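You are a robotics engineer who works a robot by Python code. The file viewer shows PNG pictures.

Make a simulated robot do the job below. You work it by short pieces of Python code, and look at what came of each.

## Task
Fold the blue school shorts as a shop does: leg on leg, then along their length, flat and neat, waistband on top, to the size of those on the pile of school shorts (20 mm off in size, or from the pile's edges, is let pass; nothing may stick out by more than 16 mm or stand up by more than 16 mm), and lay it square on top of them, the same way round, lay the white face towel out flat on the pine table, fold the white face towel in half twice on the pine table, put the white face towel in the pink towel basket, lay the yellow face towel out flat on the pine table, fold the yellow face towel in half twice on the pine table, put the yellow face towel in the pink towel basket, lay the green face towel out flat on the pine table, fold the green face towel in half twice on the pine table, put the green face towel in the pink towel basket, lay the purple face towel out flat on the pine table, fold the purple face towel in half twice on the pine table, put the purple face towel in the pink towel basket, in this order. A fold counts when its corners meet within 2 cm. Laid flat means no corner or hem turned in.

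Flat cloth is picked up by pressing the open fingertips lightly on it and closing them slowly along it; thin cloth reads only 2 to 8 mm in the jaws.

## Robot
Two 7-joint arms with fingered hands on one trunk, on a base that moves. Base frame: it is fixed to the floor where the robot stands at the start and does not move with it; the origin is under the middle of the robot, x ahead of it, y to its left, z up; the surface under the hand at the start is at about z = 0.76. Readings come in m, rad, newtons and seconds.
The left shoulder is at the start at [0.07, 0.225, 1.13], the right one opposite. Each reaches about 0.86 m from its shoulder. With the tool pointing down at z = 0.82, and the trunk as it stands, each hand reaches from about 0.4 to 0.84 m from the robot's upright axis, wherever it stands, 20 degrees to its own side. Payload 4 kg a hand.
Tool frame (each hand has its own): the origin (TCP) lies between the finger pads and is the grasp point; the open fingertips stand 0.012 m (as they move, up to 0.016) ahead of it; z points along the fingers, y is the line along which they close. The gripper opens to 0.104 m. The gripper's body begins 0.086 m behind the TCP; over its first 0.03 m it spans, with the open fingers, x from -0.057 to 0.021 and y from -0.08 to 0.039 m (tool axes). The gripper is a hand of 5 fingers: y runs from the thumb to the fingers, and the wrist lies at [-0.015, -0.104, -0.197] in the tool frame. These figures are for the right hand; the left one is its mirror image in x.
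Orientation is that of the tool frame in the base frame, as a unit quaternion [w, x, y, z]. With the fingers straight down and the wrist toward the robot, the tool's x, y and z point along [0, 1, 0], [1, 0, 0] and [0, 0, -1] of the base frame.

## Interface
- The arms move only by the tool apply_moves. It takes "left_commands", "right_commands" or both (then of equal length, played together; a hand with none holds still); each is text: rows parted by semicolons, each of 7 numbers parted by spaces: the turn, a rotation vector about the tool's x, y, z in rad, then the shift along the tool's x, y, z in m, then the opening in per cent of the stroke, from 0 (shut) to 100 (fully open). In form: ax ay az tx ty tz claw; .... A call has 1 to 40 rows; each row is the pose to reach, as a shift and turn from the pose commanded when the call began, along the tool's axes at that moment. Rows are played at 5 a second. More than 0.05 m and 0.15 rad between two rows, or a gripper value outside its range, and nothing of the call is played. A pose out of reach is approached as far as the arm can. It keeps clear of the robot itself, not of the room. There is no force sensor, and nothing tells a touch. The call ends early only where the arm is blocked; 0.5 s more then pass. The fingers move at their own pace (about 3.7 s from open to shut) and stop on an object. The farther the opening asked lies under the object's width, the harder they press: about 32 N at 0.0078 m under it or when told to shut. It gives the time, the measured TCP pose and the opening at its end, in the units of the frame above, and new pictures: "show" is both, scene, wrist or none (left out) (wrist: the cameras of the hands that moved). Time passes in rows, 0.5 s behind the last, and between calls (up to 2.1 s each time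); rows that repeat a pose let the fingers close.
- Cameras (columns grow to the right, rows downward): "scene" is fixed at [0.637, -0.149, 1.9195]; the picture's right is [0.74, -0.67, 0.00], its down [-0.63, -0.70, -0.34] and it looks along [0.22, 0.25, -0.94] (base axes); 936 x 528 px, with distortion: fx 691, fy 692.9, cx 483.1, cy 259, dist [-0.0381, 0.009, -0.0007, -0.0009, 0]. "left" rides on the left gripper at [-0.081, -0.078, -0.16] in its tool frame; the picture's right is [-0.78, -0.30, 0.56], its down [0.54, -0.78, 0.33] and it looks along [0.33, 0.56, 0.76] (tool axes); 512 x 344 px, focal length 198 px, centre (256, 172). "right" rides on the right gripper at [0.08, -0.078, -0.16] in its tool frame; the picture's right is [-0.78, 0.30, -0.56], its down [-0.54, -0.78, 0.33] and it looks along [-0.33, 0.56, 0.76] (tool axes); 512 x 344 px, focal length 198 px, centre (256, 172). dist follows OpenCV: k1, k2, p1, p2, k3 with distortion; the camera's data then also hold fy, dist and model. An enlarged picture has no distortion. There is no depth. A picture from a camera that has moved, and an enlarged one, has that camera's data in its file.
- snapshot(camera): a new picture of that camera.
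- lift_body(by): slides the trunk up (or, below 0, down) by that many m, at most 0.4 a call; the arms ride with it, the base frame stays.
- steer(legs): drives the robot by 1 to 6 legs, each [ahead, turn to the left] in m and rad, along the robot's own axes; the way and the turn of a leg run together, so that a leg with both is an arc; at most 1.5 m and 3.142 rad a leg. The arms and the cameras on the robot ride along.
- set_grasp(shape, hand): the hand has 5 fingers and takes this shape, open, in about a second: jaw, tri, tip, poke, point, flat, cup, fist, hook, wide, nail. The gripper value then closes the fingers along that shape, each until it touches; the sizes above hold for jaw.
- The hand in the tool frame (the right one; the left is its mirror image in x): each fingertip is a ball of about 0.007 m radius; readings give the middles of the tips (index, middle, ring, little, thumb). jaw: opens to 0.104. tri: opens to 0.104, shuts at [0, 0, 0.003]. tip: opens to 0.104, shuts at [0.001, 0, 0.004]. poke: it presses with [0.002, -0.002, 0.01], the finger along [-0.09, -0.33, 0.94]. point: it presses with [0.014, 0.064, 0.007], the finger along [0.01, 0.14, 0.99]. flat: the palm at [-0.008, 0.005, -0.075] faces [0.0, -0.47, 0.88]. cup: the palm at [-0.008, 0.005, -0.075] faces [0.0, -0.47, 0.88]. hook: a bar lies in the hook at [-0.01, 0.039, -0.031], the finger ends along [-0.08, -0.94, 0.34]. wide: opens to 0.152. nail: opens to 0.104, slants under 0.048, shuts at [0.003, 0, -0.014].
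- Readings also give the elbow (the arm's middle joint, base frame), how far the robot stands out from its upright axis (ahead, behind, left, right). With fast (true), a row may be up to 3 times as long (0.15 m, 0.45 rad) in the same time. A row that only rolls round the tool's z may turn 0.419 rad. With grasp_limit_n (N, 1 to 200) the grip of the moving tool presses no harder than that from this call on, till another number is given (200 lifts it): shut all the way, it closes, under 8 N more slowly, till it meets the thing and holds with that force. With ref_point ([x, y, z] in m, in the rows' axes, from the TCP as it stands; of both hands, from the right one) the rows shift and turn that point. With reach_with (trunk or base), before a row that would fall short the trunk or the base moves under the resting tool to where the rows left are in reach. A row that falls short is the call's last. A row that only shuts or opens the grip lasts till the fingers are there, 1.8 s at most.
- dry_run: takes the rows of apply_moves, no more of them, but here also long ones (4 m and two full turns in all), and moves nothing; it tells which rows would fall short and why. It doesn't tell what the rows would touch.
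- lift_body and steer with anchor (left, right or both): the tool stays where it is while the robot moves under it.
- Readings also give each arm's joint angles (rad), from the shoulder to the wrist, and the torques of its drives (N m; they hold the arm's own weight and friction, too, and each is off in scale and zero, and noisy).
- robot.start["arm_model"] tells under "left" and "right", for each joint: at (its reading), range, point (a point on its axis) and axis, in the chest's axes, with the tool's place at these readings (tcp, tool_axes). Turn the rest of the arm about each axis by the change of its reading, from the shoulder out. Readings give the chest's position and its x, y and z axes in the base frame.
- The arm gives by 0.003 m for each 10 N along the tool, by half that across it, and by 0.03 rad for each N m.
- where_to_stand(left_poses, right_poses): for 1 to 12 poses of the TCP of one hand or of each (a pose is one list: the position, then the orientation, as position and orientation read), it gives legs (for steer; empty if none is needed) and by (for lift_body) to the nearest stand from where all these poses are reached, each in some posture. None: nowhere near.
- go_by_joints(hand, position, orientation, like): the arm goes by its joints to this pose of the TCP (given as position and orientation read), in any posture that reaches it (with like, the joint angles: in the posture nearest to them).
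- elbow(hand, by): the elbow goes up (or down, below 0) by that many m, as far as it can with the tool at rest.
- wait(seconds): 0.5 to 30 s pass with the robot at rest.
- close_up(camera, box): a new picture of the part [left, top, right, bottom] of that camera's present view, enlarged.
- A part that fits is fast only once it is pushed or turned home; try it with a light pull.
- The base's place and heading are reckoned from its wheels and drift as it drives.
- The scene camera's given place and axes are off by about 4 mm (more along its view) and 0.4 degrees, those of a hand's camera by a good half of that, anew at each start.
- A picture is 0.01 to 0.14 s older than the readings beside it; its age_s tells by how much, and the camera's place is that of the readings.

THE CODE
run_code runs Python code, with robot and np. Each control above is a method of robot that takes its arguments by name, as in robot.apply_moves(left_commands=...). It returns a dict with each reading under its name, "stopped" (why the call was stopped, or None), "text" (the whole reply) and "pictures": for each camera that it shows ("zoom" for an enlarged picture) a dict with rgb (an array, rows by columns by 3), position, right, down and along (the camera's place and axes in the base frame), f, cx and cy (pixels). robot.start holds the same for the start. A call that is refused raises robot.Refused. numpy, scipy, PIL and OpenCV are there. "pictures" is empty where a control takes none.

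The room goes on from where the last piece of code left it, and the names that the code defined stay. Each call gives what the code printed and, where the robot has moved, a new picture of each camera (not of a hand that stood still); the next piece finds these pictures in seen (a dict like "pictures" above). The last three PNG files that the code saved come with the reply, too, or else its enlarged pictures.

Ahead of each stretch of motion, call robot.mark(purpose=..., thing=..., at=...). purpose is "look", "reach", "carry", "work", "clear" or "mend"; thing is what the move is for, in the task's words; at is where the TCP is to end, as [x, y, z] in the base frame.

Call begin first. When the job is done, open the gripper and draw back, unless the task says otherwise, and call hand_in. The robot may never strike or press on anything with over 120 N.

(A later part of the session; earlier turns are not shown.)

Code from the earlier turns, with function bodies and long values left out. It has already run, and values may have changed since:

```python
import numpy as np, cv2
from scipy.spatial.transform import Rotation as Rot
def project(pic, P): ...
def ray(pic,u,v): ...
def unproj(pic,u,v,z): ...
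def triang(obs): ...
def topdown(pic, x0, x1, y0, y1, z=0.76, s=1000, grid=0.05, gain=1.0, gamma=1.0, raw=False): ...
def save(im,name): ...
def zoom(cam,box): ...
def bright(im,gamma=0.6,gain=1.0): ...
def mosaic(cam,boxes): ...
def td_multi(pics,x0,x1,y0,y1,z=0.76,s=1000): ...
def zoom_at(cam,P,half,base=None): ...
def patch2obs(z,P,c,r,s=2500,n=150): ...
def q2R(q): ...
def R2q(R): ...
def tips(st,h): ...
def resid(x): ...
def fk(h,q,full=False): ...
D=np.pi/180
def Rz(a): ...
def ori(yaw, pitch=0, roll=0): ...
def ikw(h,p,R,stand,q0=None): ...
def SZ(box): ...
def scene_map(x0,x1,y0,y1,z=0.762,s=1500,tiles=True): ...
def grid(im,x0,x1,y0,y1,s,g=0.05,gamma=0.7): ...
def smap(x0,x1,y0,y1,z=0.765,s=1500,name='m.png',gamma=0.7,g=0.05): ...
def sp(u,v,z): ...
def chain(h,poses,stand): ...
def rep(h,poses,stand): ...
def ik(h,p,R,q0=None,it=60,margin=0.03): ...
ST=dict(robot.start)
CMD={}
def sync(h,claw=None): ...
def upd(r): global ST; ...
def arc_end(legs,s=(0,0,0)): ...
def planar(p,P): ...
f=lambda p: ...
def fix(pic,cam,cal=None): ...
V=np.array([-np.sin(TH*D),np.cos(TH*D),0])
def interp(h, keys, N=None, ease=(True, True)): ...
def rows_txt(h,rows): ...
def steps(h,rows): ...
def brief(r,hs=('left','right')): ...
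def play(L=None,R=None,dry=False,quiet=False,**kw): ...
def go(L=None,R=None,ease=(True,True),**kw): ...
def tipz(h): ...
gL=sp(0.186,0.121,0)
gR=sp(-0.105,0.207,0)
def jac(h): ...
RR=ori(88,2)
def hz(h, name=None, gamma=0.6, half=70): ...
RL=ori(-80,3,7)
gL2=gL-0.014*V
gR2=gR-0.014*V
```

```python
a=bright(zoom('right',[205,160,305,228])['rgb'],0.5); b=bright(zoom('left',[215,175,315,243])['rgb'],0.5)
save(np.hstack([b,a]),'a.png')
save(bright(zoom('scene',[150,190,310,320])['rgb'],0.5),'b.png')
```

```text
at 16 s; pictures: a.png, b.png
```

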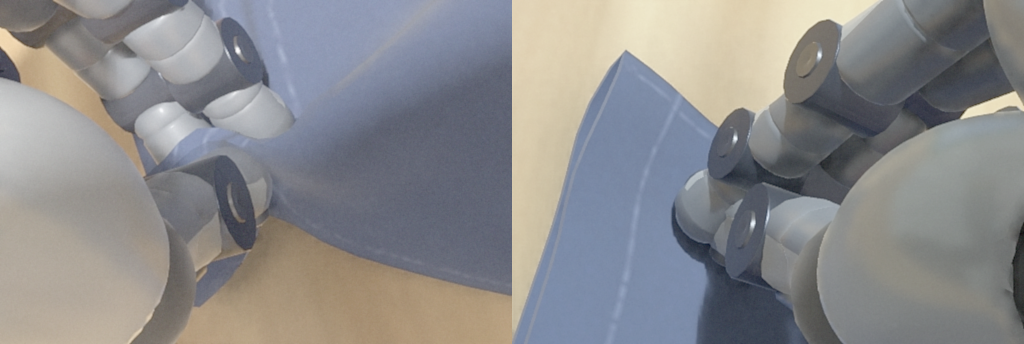

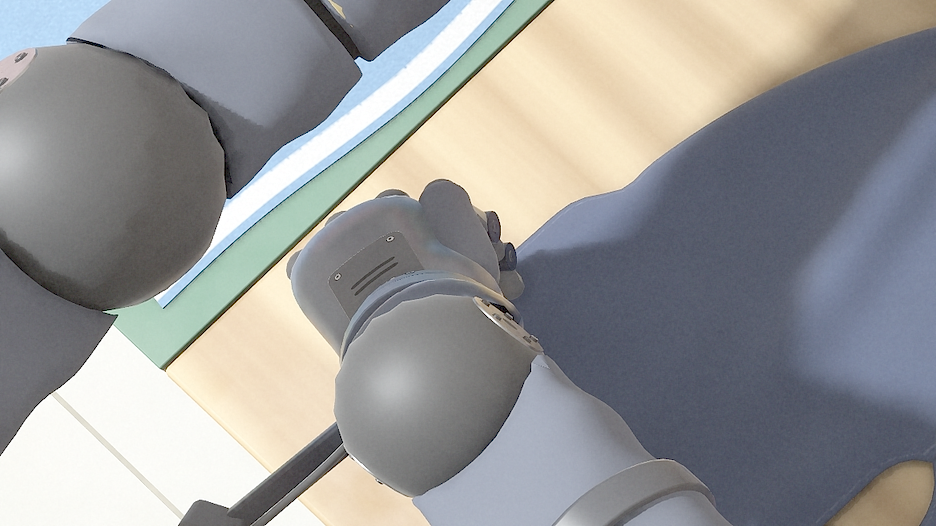

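```python
r=go([(3,gL2-0.003*V+[0,0,0.787],RL,0)],[(3,gR2-0.003*V+[0,0,0.792],RR,0)])
for h in ('left','right'): tipz(h); print(ST[h+'_fingertips'])
a=bright(zoom('right',[190,150,340,250])['rgb'],0.5); b=bright(zoom('left',[190,160,340,260])['rgb'],0.5)
save(np.hstack([b,a]),'a.png')
```

```text
t 17.3 stopped: None
   left joints allow a turn about the tool's z of: [0.175, -1.745] | right joints allow a turn about the tool's z of: [0.698, 0.0]
   left [0.8328 0.3695 0.7869] err mm [ 1.  -0.6 -0.1] rot 0.005 gap 0.0015 q [ 1.12  0.33 -0.79  0.59  1.53 -1.37 -1.59]
   right [0.533  0.4182 0.7916] err mm [ 0.8 -0.3 -0.4] rot 0.003 gap 0.0000 q [ 1.18 -0.21 -1.61  1.34 -2.11  0.86 -2.9 ]
   chest z 1.1303
   left tips [[0.8286, 0.359, 0.7825], [0.8469, 0.3615, 0.7837], [0.8597, 0.372, 0.7903], [0.8352, 0.3728, 0.7856]]
[[-0.0064, 0.0094, 0.0041], [0.012, 0.01, 0.0053], [0.0272, 0.0021, 0.0001], [0.0435, 0.004, -0.0114], [0.0027, -0.0029, 0.0015]]
   right tips [[0.5276, 0.425, 0.7865], [0.5442, 0.4204, 0.7888], [0.5597, 0.419, 0.7916], [0.5348, 0.4196, 0.7905]]
[[0.0056, 0.0064, 0.0053], [-0.0111, 0.0025, 0.0029], [-0.0267, 0.0017, 0.0001], [-0.0432, 0.002, -0.0121], [-0.0018, 0.0014, 0.0011]]
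at 18 s; pictures: scene, right, left, a.png
```

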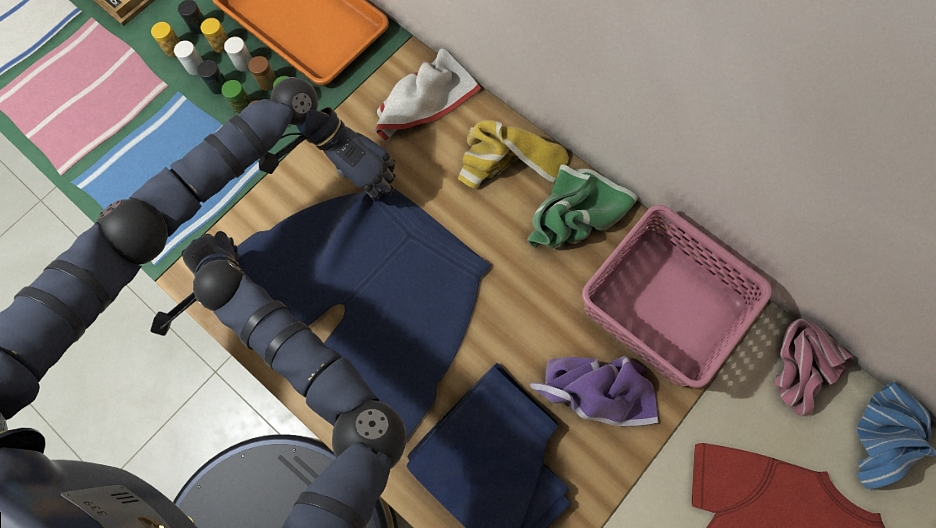

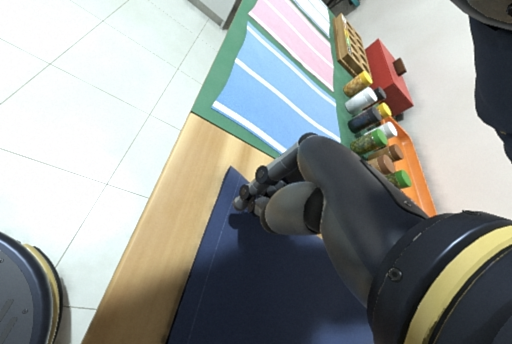

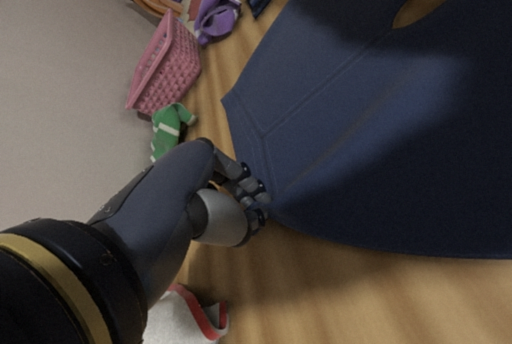

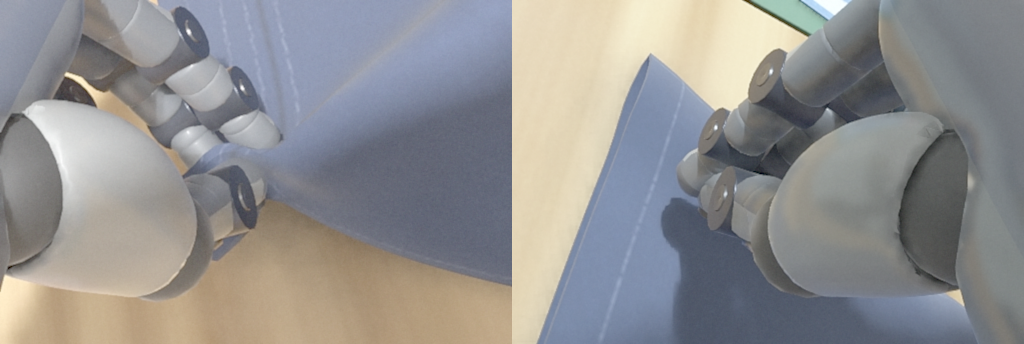

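```python
def hmap(h,x0,x1,y0,y1,z=0.765,s=2500,gamma=0.6,g=0.02):
    base=fix(robot.snapshot(camera=h)['pictures'][h],h); pics=[base]
    uv=project(base,np.array([[x,y,z] for x in np.linspace(x0,x1,5) for y in np.linspace(y0,y1,5)]))
    ok=uv[:,0]>-5000
    if ok.any():
        l,t=np.maximum(uv[ok].min(0),0); r,b=np.minimum(uv[ok].max(0),[512,344])
        if r-l>20 and b-t>20:
            tw=170; th=tw*344/512; nx=int(np.ceil((r-l)/(tw-8))); ny=int(np.ceil((b-t)/(th-8)))
            for i in range(nx):
                for j in range(ny):
                    L=np.clip(l+(r-l)*(i+.5)/nx-tw/2,0,512-tw); T=np.clip(t+(b-t)*(j+.5)/ny-th/2,0,344-th)
                    pics.append(fix(zoom(h,[L,T,L+tw,T+th]),h))
    return grid(td_multi(pics,x0,x1,y0,y1,z,s),x0,x1,y0,y1,s,g,gamma)
save(hmap('right',0.44,0.64,0.22,0.52),'a.png')
```

```text
at 22 s; pictures: a.png
```

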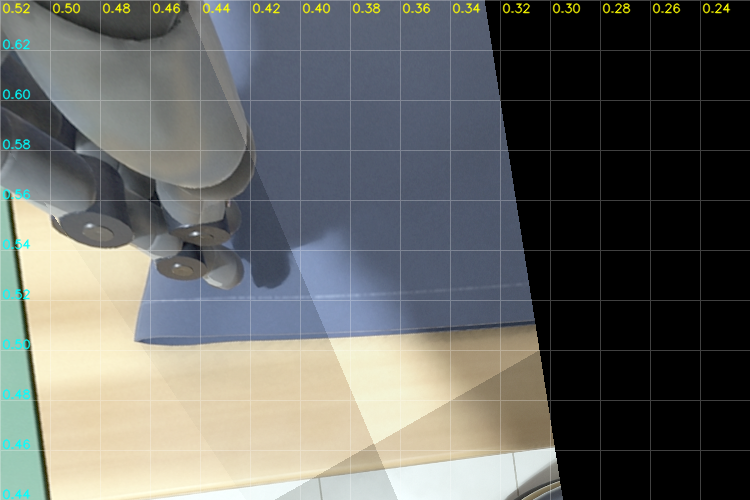

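```python
robot.mark(purpose='mend',thing='blue school shorts',at=[0.54,0.417,0.774])
gR=np.array([0.540,0.417,0]); RR=ori(84,2)
r=go(None,[(9,gR+[0,0,0.785],RR,50),(12,gR+[0,0,0.7735],RR,50)])
tipz('right'); print(ST['right_fingertips'])
a=bright(zoom('right',[190,150,340,250])['rgb'],0.5)
r=go(None,[(6,gR+[0,0,0.7735],ori(84,3),30)])
tipz('right'); print(ST['right_fingertips'])
b=bright(zoom('right',[190,150,340,250])['rgb'],0.5)
save(np.hstack([a,b]),'a.png')
```

```text
t 25.1 stopped: None
   right joints allow a turn about the tool's z of: [0.698, 0.0]
   right [0.5403 0.4162 0.7743] err mm [ 0.3 -0.8  0.8] rot 0.002 gap 0.0502 q [ 1.13 -0.2  -1.61  1.32 -2.19  0.86 -2.83]
   chest z 1.1302
   right tips [[0.5382, 0.4505, 0.7711], [0.555, 0.4478, 0.7712], [0.5714, 0.4472, 0.7758], [0.5375, 0.3824, 0.7697]]
[[0.0057, 0.0338, 0.0044], [-0.0113, 0.0329, 0.0042], [-0.0276, 0.0341, -0.0003], [-0.0431, 0.0352, -0.0109], [-0.0008, -0.034, 0.0034]]
t 26.8 stopped: None
   right joints allow a turn about the tool's z of: [0.698, 0.0]
   right [0.5403 0.4173 0.7747] err mm [0.3 0.3 1.2] rot 0.003 gap 0.0319 q [ 1.13 -0.2  -1.61  1.33 -2.21  0.84 -2.82]
   chest z 1.1302
   right tips [[0.5372, 0.4412, 0.7719], [0.5536, 0.4382, 0.7723], [0.571, 0.4362, 0.7741], [0.5376, 0.3927, 0.7708]]
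[[0.0056, 0.0233, 0.004], [-0.011, 0.022, 0.0035], [-0.0285, 0.022, 0.0017], [-0.0423, 0.0262, -0.0123], [0.0001, -0.0249, 0.0027]]
at 27 s; pictures: scene, right, a.png
```

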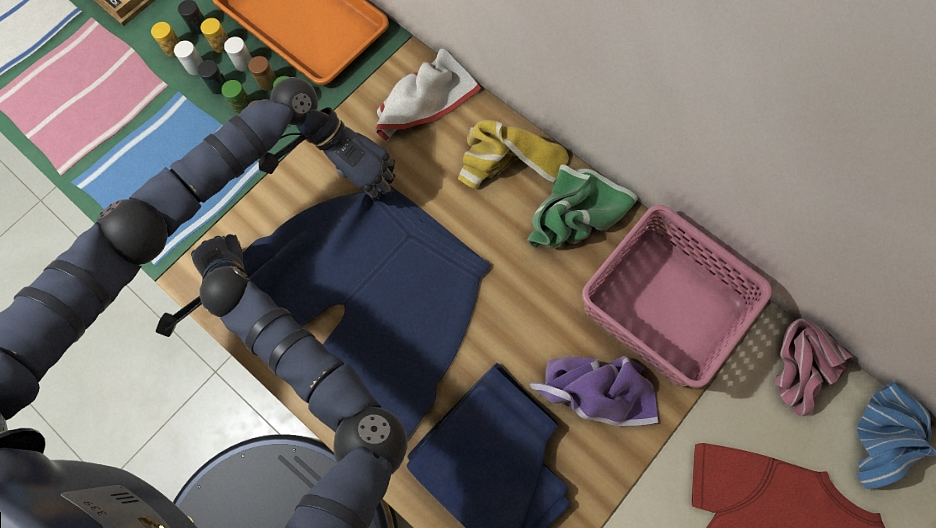

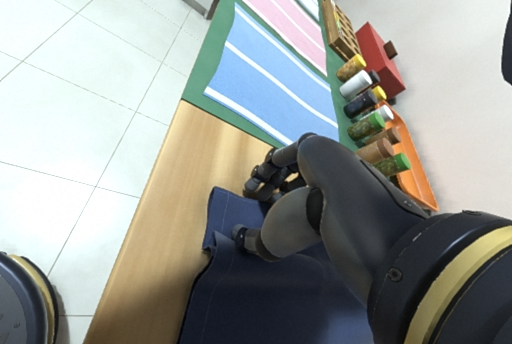

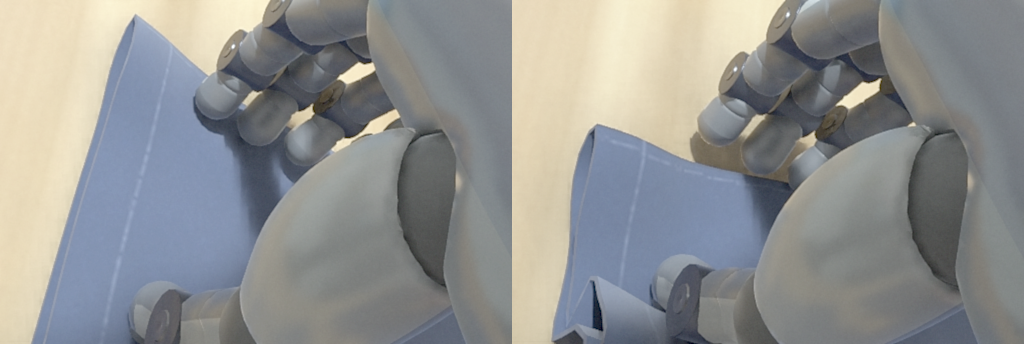

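```python
a=bright(zoom('right',[190,150,340,250])['rgb'],0.5)
b=bright(zoom('right',[160,170,340,300])['rgb'],0.5)
save(np.hstack([a,b]),'a.png')
save(hmap('right',0.44,0.64,0.22,0.52),'b.png')
smap(0.45,0.95,-0.05,0.53,s=1200,name='c.png',gamma=0.55)
```

```text
map: x=0.950-row/1200  y=0.530-col/1200
at 27 s; pictures: a.png, b.png, c.png
```

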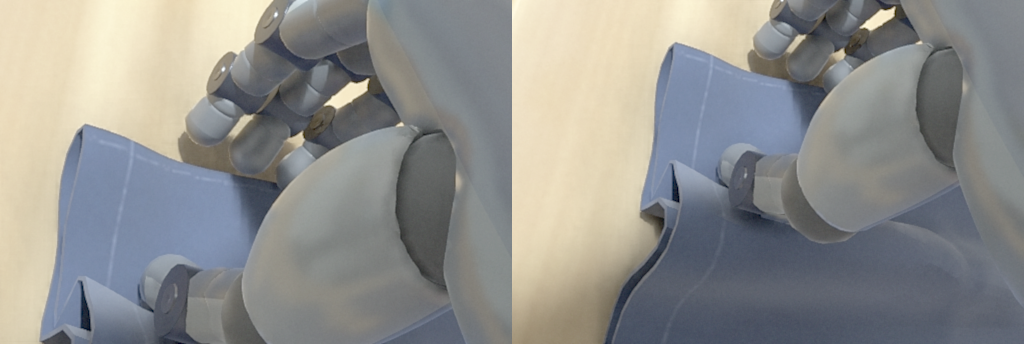

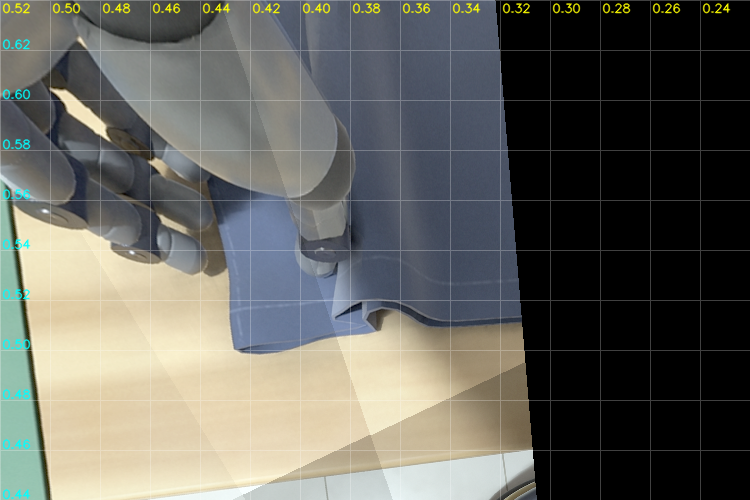

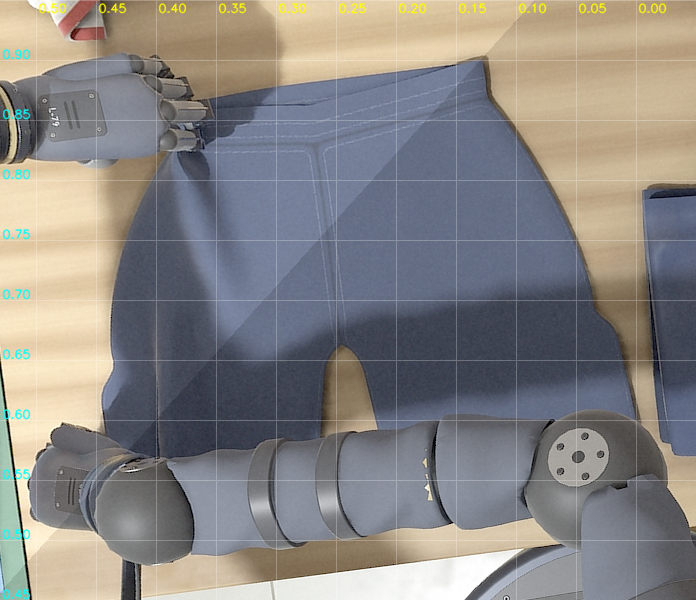

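```python
RR=ori(84,-1)
gR2=gR+np.array([0,-0.006,0])
r=play(None,[(gR+[0,0,0.773],ori(84,0),30)]+[(gR+(gR2-gR)*min(1,i/4)+[0,0,0.7725],RR,0) for i in range(1,8)])
tipz('right'); print(ST['right_fingertips'])
a=bright(zoom('right',[190,150,340,250])['rgb'],0.5)
b=bright(zoom('right',[160,170,340,300])['rgb'],0.5)
save(np.hstack([a,b]),'a.png')
```

```text
t 29.0 stopped: None
   right joints allow a turn about the tool's z of: [0.698, 0.0]
   right [0.5394 0.4109 0.7742] err mm [-0.6 -0.1  1.7] rot 0.001 gap 0.0000 q [ 1.15 -0.22 -1.62  1.31 -2.15  0.9  -2.84]
   chest z 1.1301
   right tips [[0.5312, 0.4164, 0.7688], [0.5507, 0.4133, 0.7685], [0.567, 0.407, 0.7744], [0.5397, 0.4035, 0.7706]]
[[0.0087, 0.0047, 0.0053], [-0.011, 0.0037, 0.0056], [-0.0279, -0.001, -0.0002], [-0.0421, 0.0029, -0.0122], [-0.0011, -0.0073, 0.0037]]
at 29 s; pictures: scene, right, a.png
```

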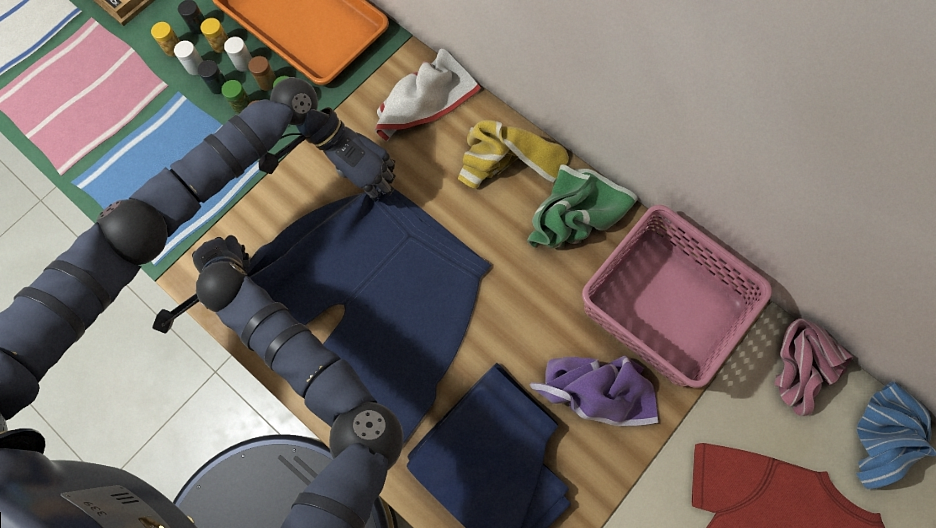

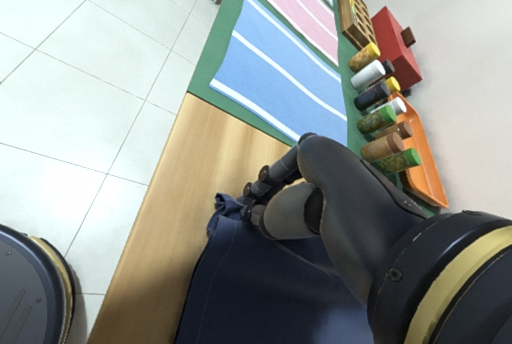

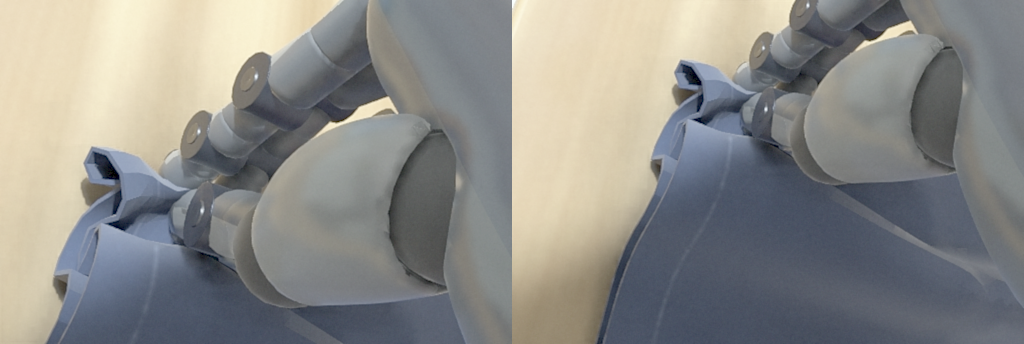

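```python
C=np.array([0.662,0.244,0]); TH=8.0; U=np.array([np.cos(TH*D),np.sin(TH*D),0]); V=np.array([-np.sin(TH*D),np.cos(TH*D),0])
def uv(p): d=np.array(p)-C; return np.array([d@U,d@V,p[2]])
print(uv(CMD['left'][0]),uv(CMD['right'][0]))
robot.mark(purpose='work',thing='blue school shorts',at=sp(-0.103,-0.195,0.785).tolist())
RL2=ori(-80,3,10); RR2=ori(80,8)
kL=[(7,sp(0.186,0.068,0.835),RL,0),(14,sp(0.186,0.008,0.868),RL2,0)]
kR=[(7,sp(-0.103,0.125,0.885),ori(82,3),0),(14,sp(-0.103,0.01,0.962),RR2,0)]
r=go(kL,kR)
```

```text
[0.1857 0.1012 0.787 ] [-0.0976  0.1824  0.7725]
t 32.4 stopped: None
   left joints allow a turn about the tool's z of: [0.349, -2.269] | right joints allow a turn about the tool's z of: [6.283, -0.175]
   left [0.8451 0.2768 0.8678] err mm [ 0.  -1.  -0.2] rot 0.002 gap 0.0015 q [ 1.17  0.31 -0.85  0.9   1.48 -1.33 -1.25]
   right [0.5592 0.2395 0.9613] err mm [ 0.6 -0.1 -0.7] rot 0.006 gap 0.0000 q [ 1.44  0.39 -1.4   2.1  -1.99  1.04 -2.62]
   chest z 1.13
at 33 s; pictures: scene, right, left
```

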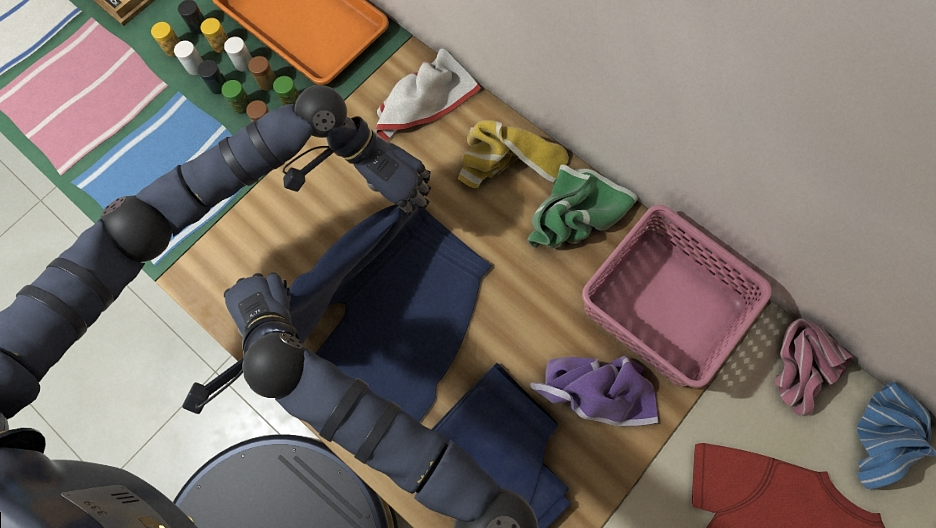

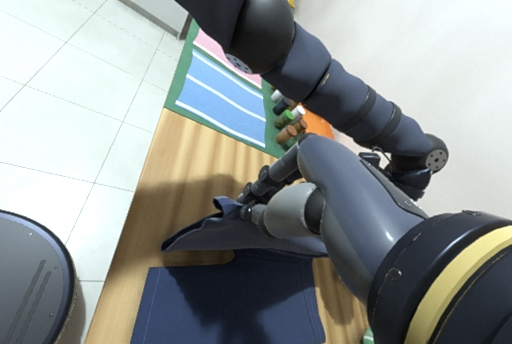

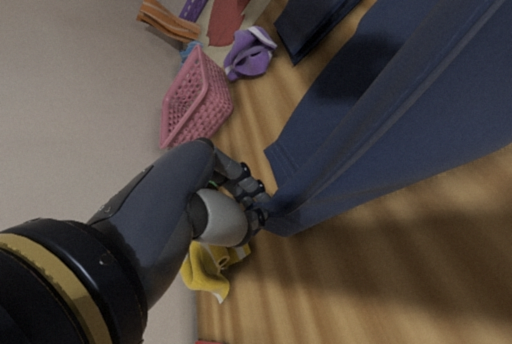

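```python
RL3=ori(-82,0,14); RR3=ori(80,18)
kL=[(7,sp(0.186,-0.052,0.838),ori(-81,1,12),0),(14,sp(0.186,-0.096,0.790),RL3,0)]
kR=[(7,sp(-0.103,-0.108,0.882),ori(80,13),0),(14,sp(-0.103,-0.195,0.790),RR3,0)]
r=go(kL,kR)
smap(0.45,0.95,-0.1,0.4,s=1500,name='c.png',gamma=0.55)
a=bright(zoom('right',[130,130,340,300])['rgb'],0.5); b=bright(zoom('left',[170,120,400,290])['rgb'],0.5)
save(np.hstack([b,a]),'a.png')
```

```text
t 36.2 stopped: None
   left joints allow a turn about the tool's z of: [0.349, -2.443] | right joints allow a turn about the tool's z of: [0.0, -0.175]
   left [0.8597 0.1738 0.7901] err mm [ 0.1 -1.   0.1] rot 0.006 gap 0.0004 q [ 1.1   0.08 -0.93  0.77  1.34 -1.12 -1.26]
   right [0.5876 0.0364 0.7894] err mm [ 0.5 -0.2 -0.6] rot 0.003 gap 0.0000 q [ 1.55  1.03 -2.24  2.16 -2.18  0.07 -2.96]
   chest z 1.1289
map: x=0.950-row/1500  y=0.400-col/1500
at 36 s; pictures: scene, right, left, c.png, a.png
```

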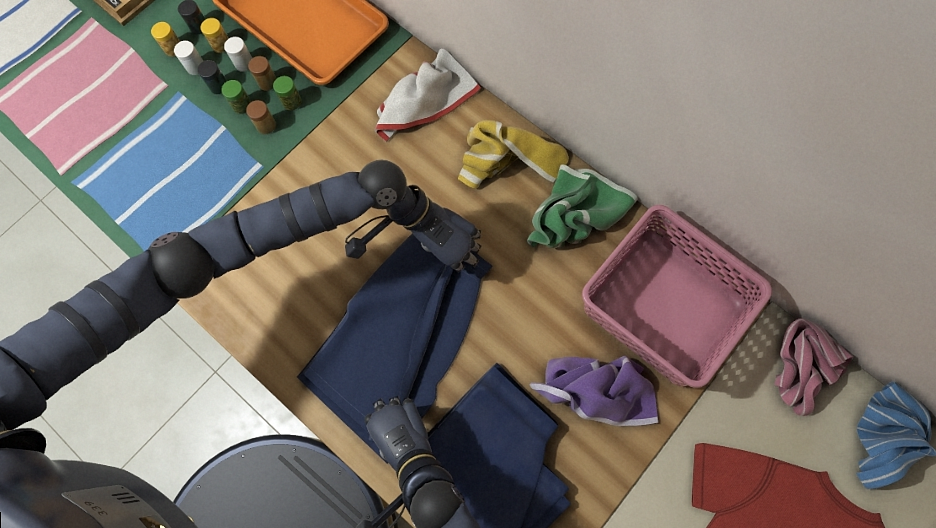

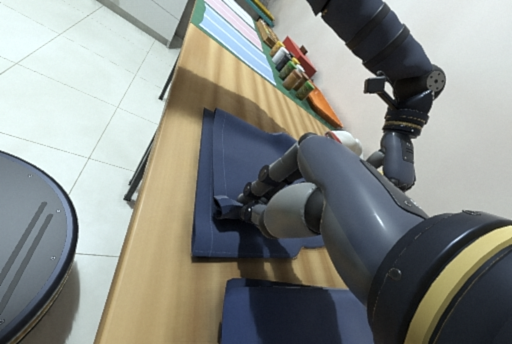

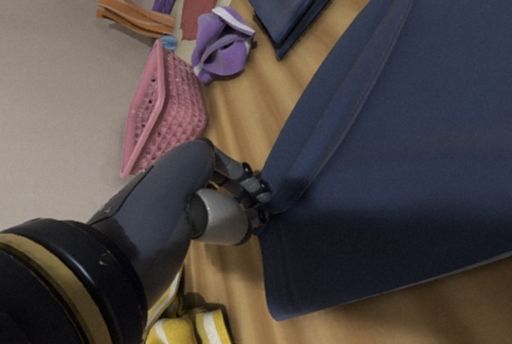

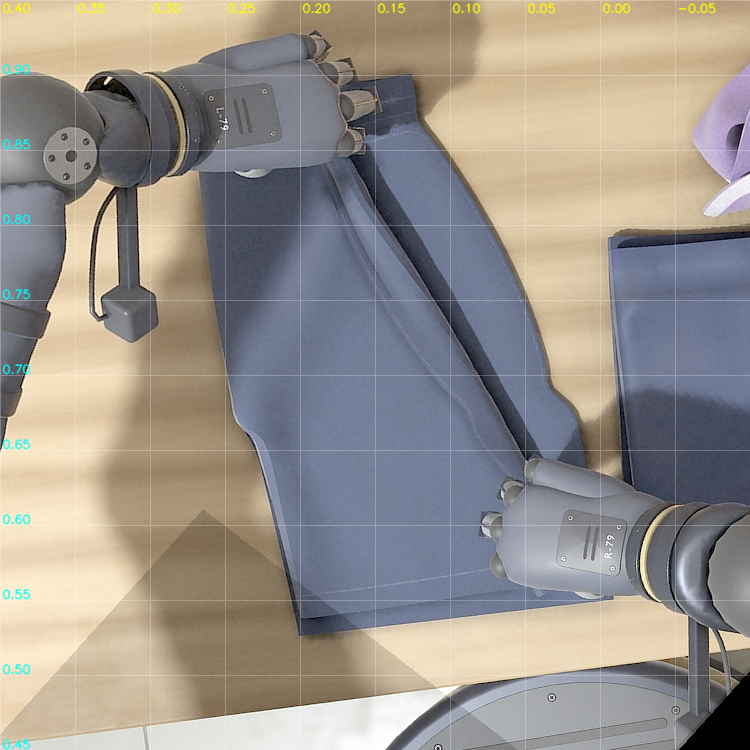

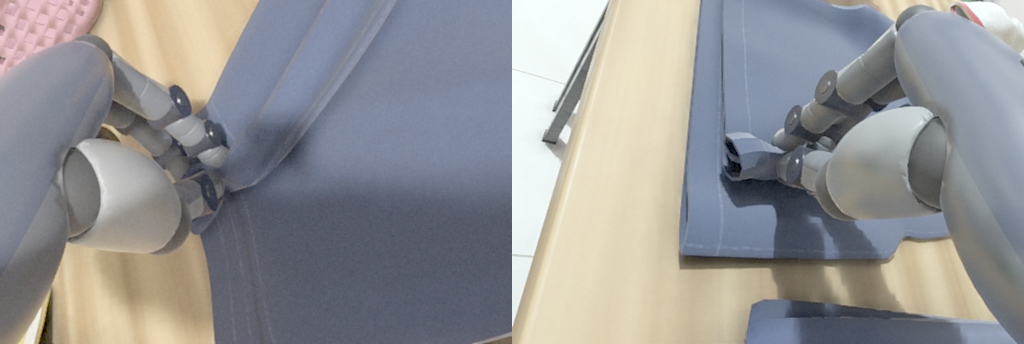

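```python
pl=CMD['left'][0].copy(); pr=CMD['right'][0].copy()
L=[(pl-V*0.016*min(1,i/6),RL3,30) for i in range(1,13)]
Rr=[(pr-U*0.010*np.clip((i-3)/4,0,1)-V*0.012*np.clip((i-7)/5,0,1),RR3,0 if i<8 else 25) for i in range(1,13)]
r=play(L,Rr)
smap(0.45,0.95,-0.1,0.4,s=1500,name='c.png',gamma=0.55)
a=bright(zoom('right',[130,130,340,300])['rgb'],0.5); b=bright(zoom('left',[170,120,400,290])['rgb'],0.5)
save(np.hstack([b,a]),'a.png')
for h in ('left','right'): tipz(h)
```

```text
t 39.4 stopped: None
   left joints allow a turn about the tool's z of: [0.175, -2.269] | right joints allow a turn about the tool's z of: [0.873, -0.175]
   left [0.8621 0.158  0.7901] err mm [ 0.3 -1.   0.1] rot 0.006 gap 0.0317 q [ 1.11  0.04 -0.94  0.73  1.33 -1.1  -1.26]
   right [0.5793 0.0228 0.7894] err mm [ 0.4 -0.5 -0.6] rot 0.003 gap 0.0274 q [ 1.6   1.07 -2.32  2.19 -2.31  0.04 -2.85]
   chest z 1.1303
map: x=0.950-row/1500  y=0.400-col/1500
   left tips [[0.8599, 0.1348, 0.7854], [0.8768, 0.1365, 0.7888], [0.8926, 0.1387, 0.7971], [0.859, 0.1821, 0.7873]]
   right tips [[0.5772, 0.0433, 0.7917], [0.5938, 0.0412, 0.7918], [0.6103, 0.0376, 0.7961], [0.5771, 0.0046, 0.7798]]
at 39 s; pictures: scene, right, left, c.png, a.png
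```

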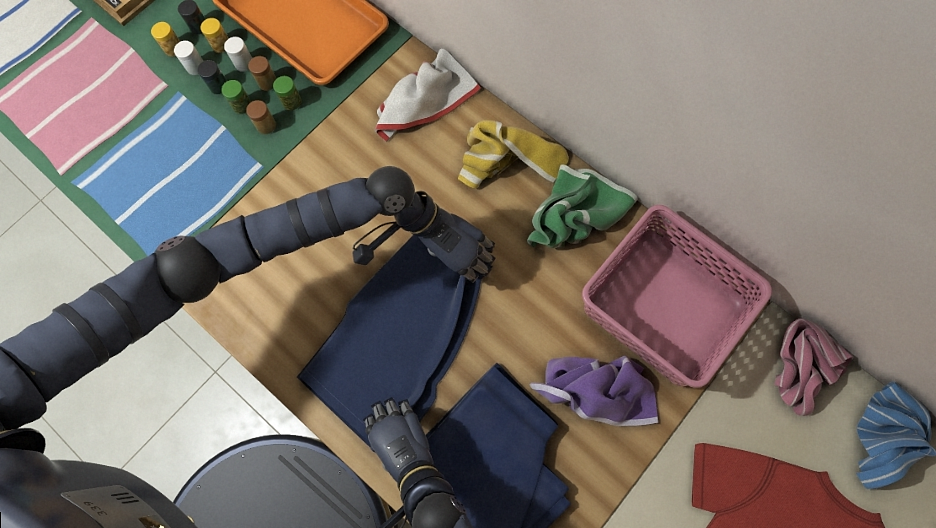

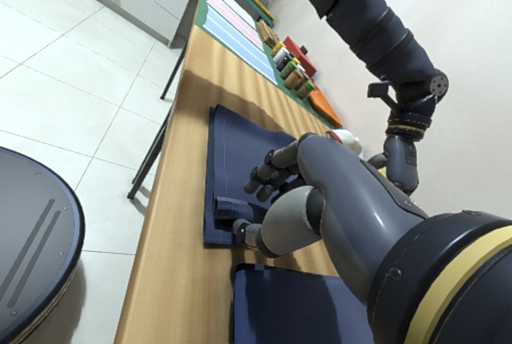

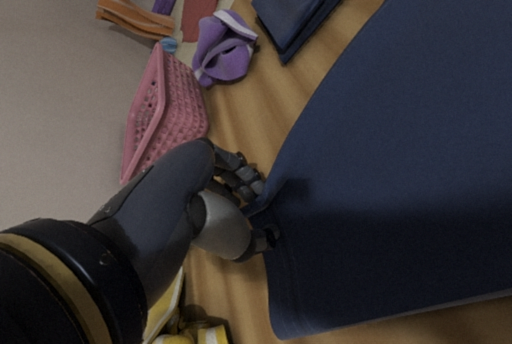

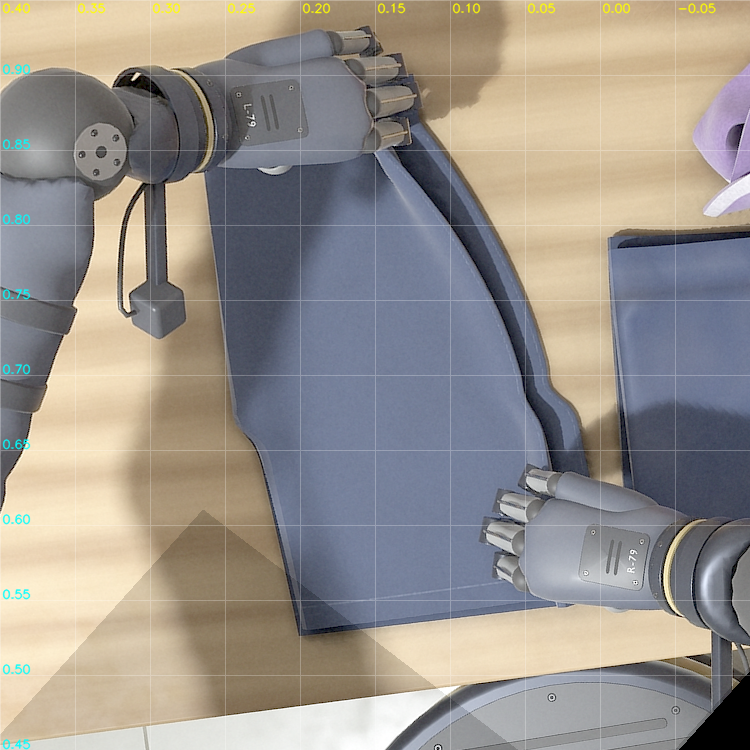

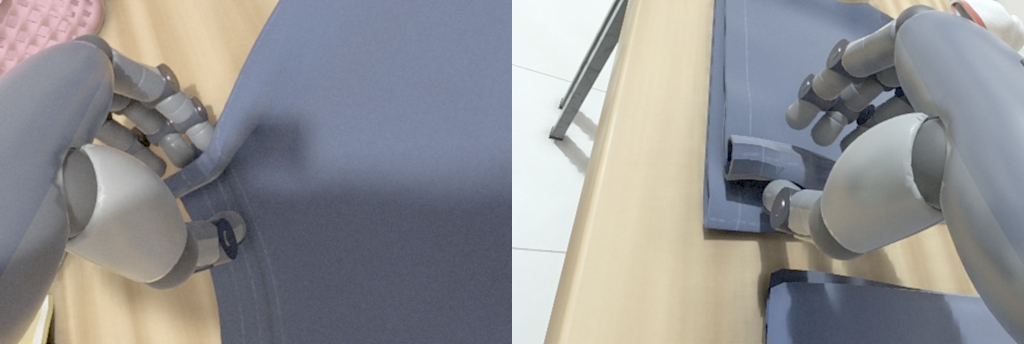

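```python
pl=CMD['left'][0].copy(); pr=CMD['right'][0].copy()
robot.mark(purpose='clear',thing='blue school shorts',at=[0.72,0.29,0.92])
kL=[(3,pl-V*0.022+[0,0,0.008],RL3,30),(6,pl-V*0.028+[0,0,0.05],ori(-76,0,12),60),(20,[0.72,0.29,0.92],ori(-15,3),60)]
kR=[(3,pr-V*0.012+[0,0,0.02],RR3,25),(6,pr-V*0.025+[0,0,0.06],ori(74,15),60),(20,[0.60,-0.06,0.93],ori(25,3),60)]
L=interp('left',kL); Rr=interp('right',kR)
L=[(p,R,30 if i<4 else 60) for i,(p,R,c) in enumerate(L)]; Rr=[(p,R,25 if i<5 else 60) for i,(p,R,c) in enumerate(Rr)]
r=play(L,Rr)
smap(0.45,0.95,-0.27,0.35,s=1500,name='c.png',gamma=0.55)
```

```text
t 42.4 stopped: None
   right hand out of reach, approached as far as the arm can: row 12 (row 12: joint 4 at its end (1 is at the shoulder); short by 0.004 m and 0.035 rad) | left joints allow a turn about the tool's z of: [1.396, -1.92] | right joints allow a turn about the tool's z of: [0.0, -0.175]
   left [0.8087 0.1931 0.8884] err mm [ 88.7 -96.9 -31.6] rot 0.566 gap 0.0616 q [ 1.09  0.35 -0.97  1.44  1.03 -1.19 -0.15]
   right [ 0.592  -0.0322  0.895 ] err mm [ -8.   27.8 -35. ] rot 0.479 gap 0.0614 q [ 1.87  1.35 -2.16  2.51 -2.25  0.64 -2.44]
   chest z 1.1312
map: x=0.950-row/1500  y=0.350-col/1500
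at 42 s; pictures: scene, right, left, c.png
```

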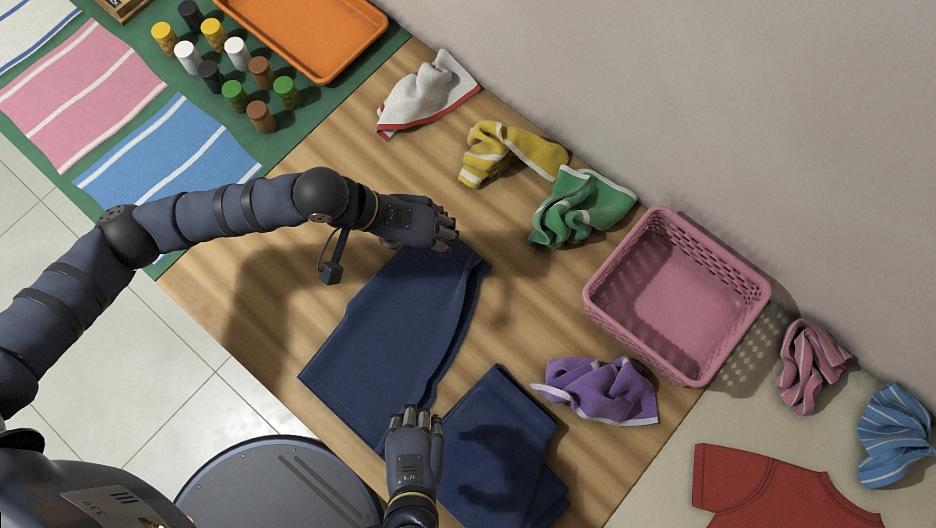

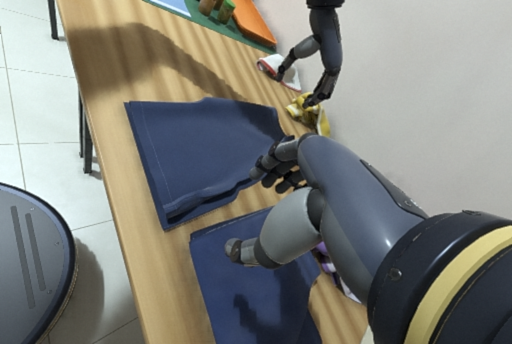

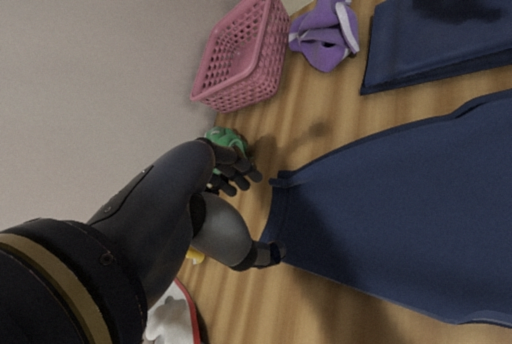

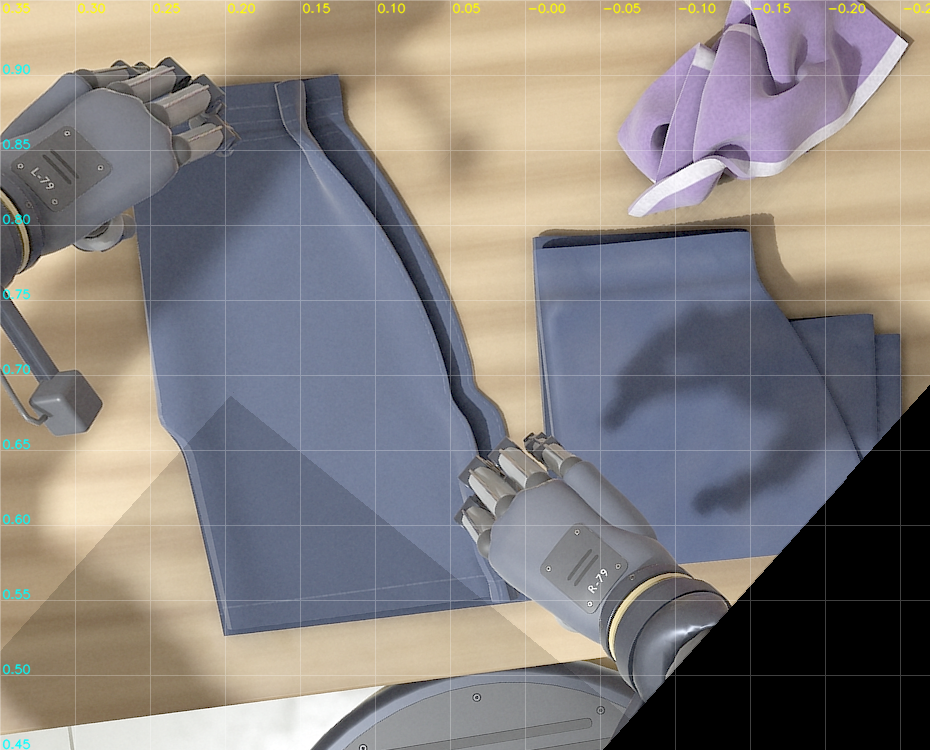

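```python
import re
for h in ('left','right'): sync(h,60)
def play(L=None,R=None,dry=False,quiet=False,**kw):
    rows={h:v for h,v in (('left',L),('right',R)) if v is not None}
    n=max(len(v) for v in rows.values())
    for h in rows: rows[h]=list(rows[h])+[rows[h][-1]]*(n-len(rows[h]))
    lim=3 if kw.get('fast') else 1
    for h in rows:
        a,b=steps(h,rows[h])
        if dry: print(h,'rows',n,'max step %.3f m %.3f rad'%(a,b))
        else: assert a<0.0499*lim and b<0.1499*lim,(h,a,b)
    idx=np.unique(np.linspace(0,n-1,min(n,40)).round().astype(int))
    force=kw.pop('force',False)
    if dry or not force:
        r=robot.dry_run(**{h+'_commands':rows_txt(h,[v[i] for i in idx]) for h,v in rows.items()})
        ok='every row is in reach' in r['text']
        if dry or not ok: print('DRY:',' | '.join(l for l in r['text'].split('\n') if 'fingertips at' not in l)[:1200])
        if dry: return ok
        if not ok: raise RuntimeError('not in reach; nothing moved')
    for i in range(0,n,40):
        part={h:v[i:i+40] for h,v in rows.items()}
        r=upd(robot.apply_moves(**{h+'_commands':rows_txt(h,v) for h,v in part.items()},**kw))
        for h,v in part.items(): CMD[h]=list(v[-1])
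        short='out of reach' in r['text']
        if not quiet or r['stopped'] or short: brief(r,list(rows))
        if r['stopped'] or short:
            for h in part: sync(h)
            raise RuntimeError('stopped or short: %s'%r['stopped'])
    return r
def brief(r,hs=('left','right')):
    extra=[l for l in r['text'].split('\n') if not any(l.startswith(k) for k in ('time_s','left_','right_','trunk travel','robot x','stands out','chest ','left joints allow','right joints allow'))]
    print('t',r.get('time_s'),'stopped:',r['stopped'],'chest z',r['chest position'][2],' | '.join(extra)[:900])
    for h in hs:
        p=np.array(r[h+'_position']); e=Rot.from_matrix(CMD[h][1].T@q2R(r[h+'_orientation'])).magnitude()
        print('  ',h,p,'err',((p-CMD[h][0])*1000).round(1),'rot %.3f'%e,'gap %.4f'%r[h+'_finger_gap'],'q',np.round(r[h+'_joint angles'],2))
def claws(rows,sched):
    # step changes of the opening: sched = {first row index: value}
    c=None; out=[]
    for i,(p,R,c0) in enumerate(rows):
        c=sched.get(i,c); out.append((p,R,c0 if c is None else c))
    return out
Za=zoom('right',[150,150,280,237]); Zb=zoom('left',[245,140,345,207])
save(np.hstack([bright(Za['rgb'],0.5),bright(Zb['rgb'],0.45)]),'a.png')
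Zc=zoom('scene',[410,225,570,315]); save(bright(Zc['rgb'],0.5),'b.png')
```

```text
at 42 s; pictures: a.png, b.png
```

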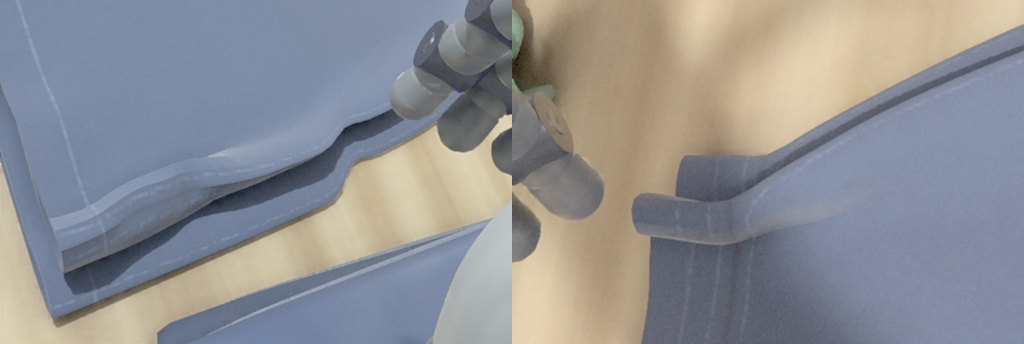

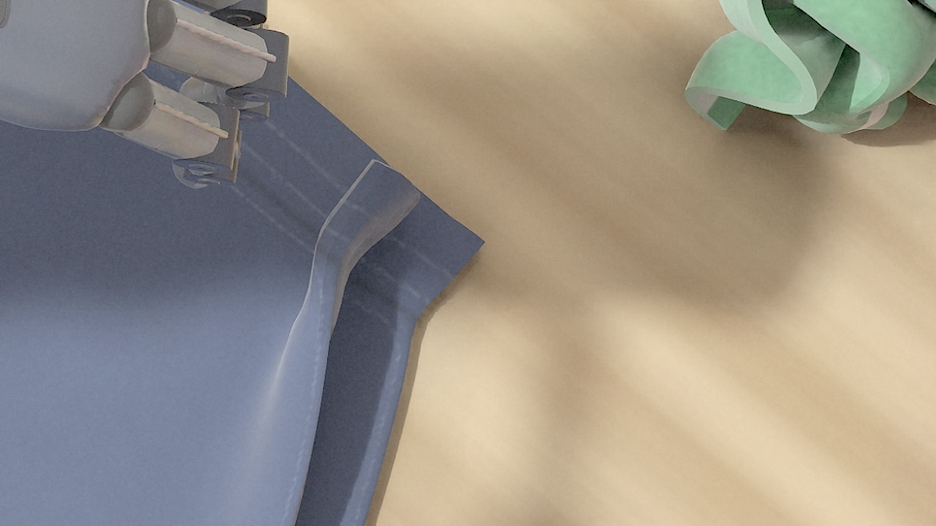

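```python
robot.mark(purpose='work',thing='blue school shorts',at=sp(0.195,-0.10,0.785).tolist())
RLs=ori(-82,-2,7); RRs=ori(76,8,0)
kL=[(9,sp(0.195,-0.045,0.81),RLs,60),(12,sp(0.195,-0.048,0.7855),RLs,60),(13,sp(0.195,-0.052,0.785),RLs,60),(20,sp(0.195,-0.103,0.783),RLs,60),(21,sp(0.195,-0.104,0.782),RLs,60),(24,sp(0.19,-0.10,0.82),ori(-80,0,10),60)]
kR=[(9,sp(-0.115,-0.172,0.815),RRs,8),(12,sp(-0.115,-0.175,0.7845),RRs,8),(13,sp(-0.115,-0.18,0.7835),RRs,8),(20,sp(-0.115,-0.232,0.782),RRs,8),(21,sp(-0.115,-0.233,0.781),RRs,8),(24,sp(-0.105,-0.23,0.82),ori(72,8),8)]
L=interp('left',kL); Rr=claws(interp('right',kR),{0:8})
r=play(L,Rr)
smap(0.45,0.95,-0.1,0.35,s=1500,name='c.png',gamma=0.55)
a=bright(zoom('right',[130,130,340,300])['rgb'],0.5); b=bright(zoom('left',[170,120,400,290])['rgb'],0.5)
save(np.hstack([b,a]),'a.png')
```

```text
t 47.7 stopped: None chest z 1.1302 
   left [0.864  0.1714 0.8201] err [-0.1 -0.   0.1] rot 0.008 gap 0.0617 q [ 1.26  0.09 -1.18  0.68  1.61 -1.1  -1.21]
   right [0.5904 0.0026 0.8203] err [0.4 1.  0.3] rot 0.003 gap 0.0086 q [ 1.83  1.07 -2.39  2.3  -2.29  0.29 -2.64]
map: x=0.950-row/1500  y=0.350-col/1500
at 48 s; pictures: scene, right, left, c.png, a.png
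```

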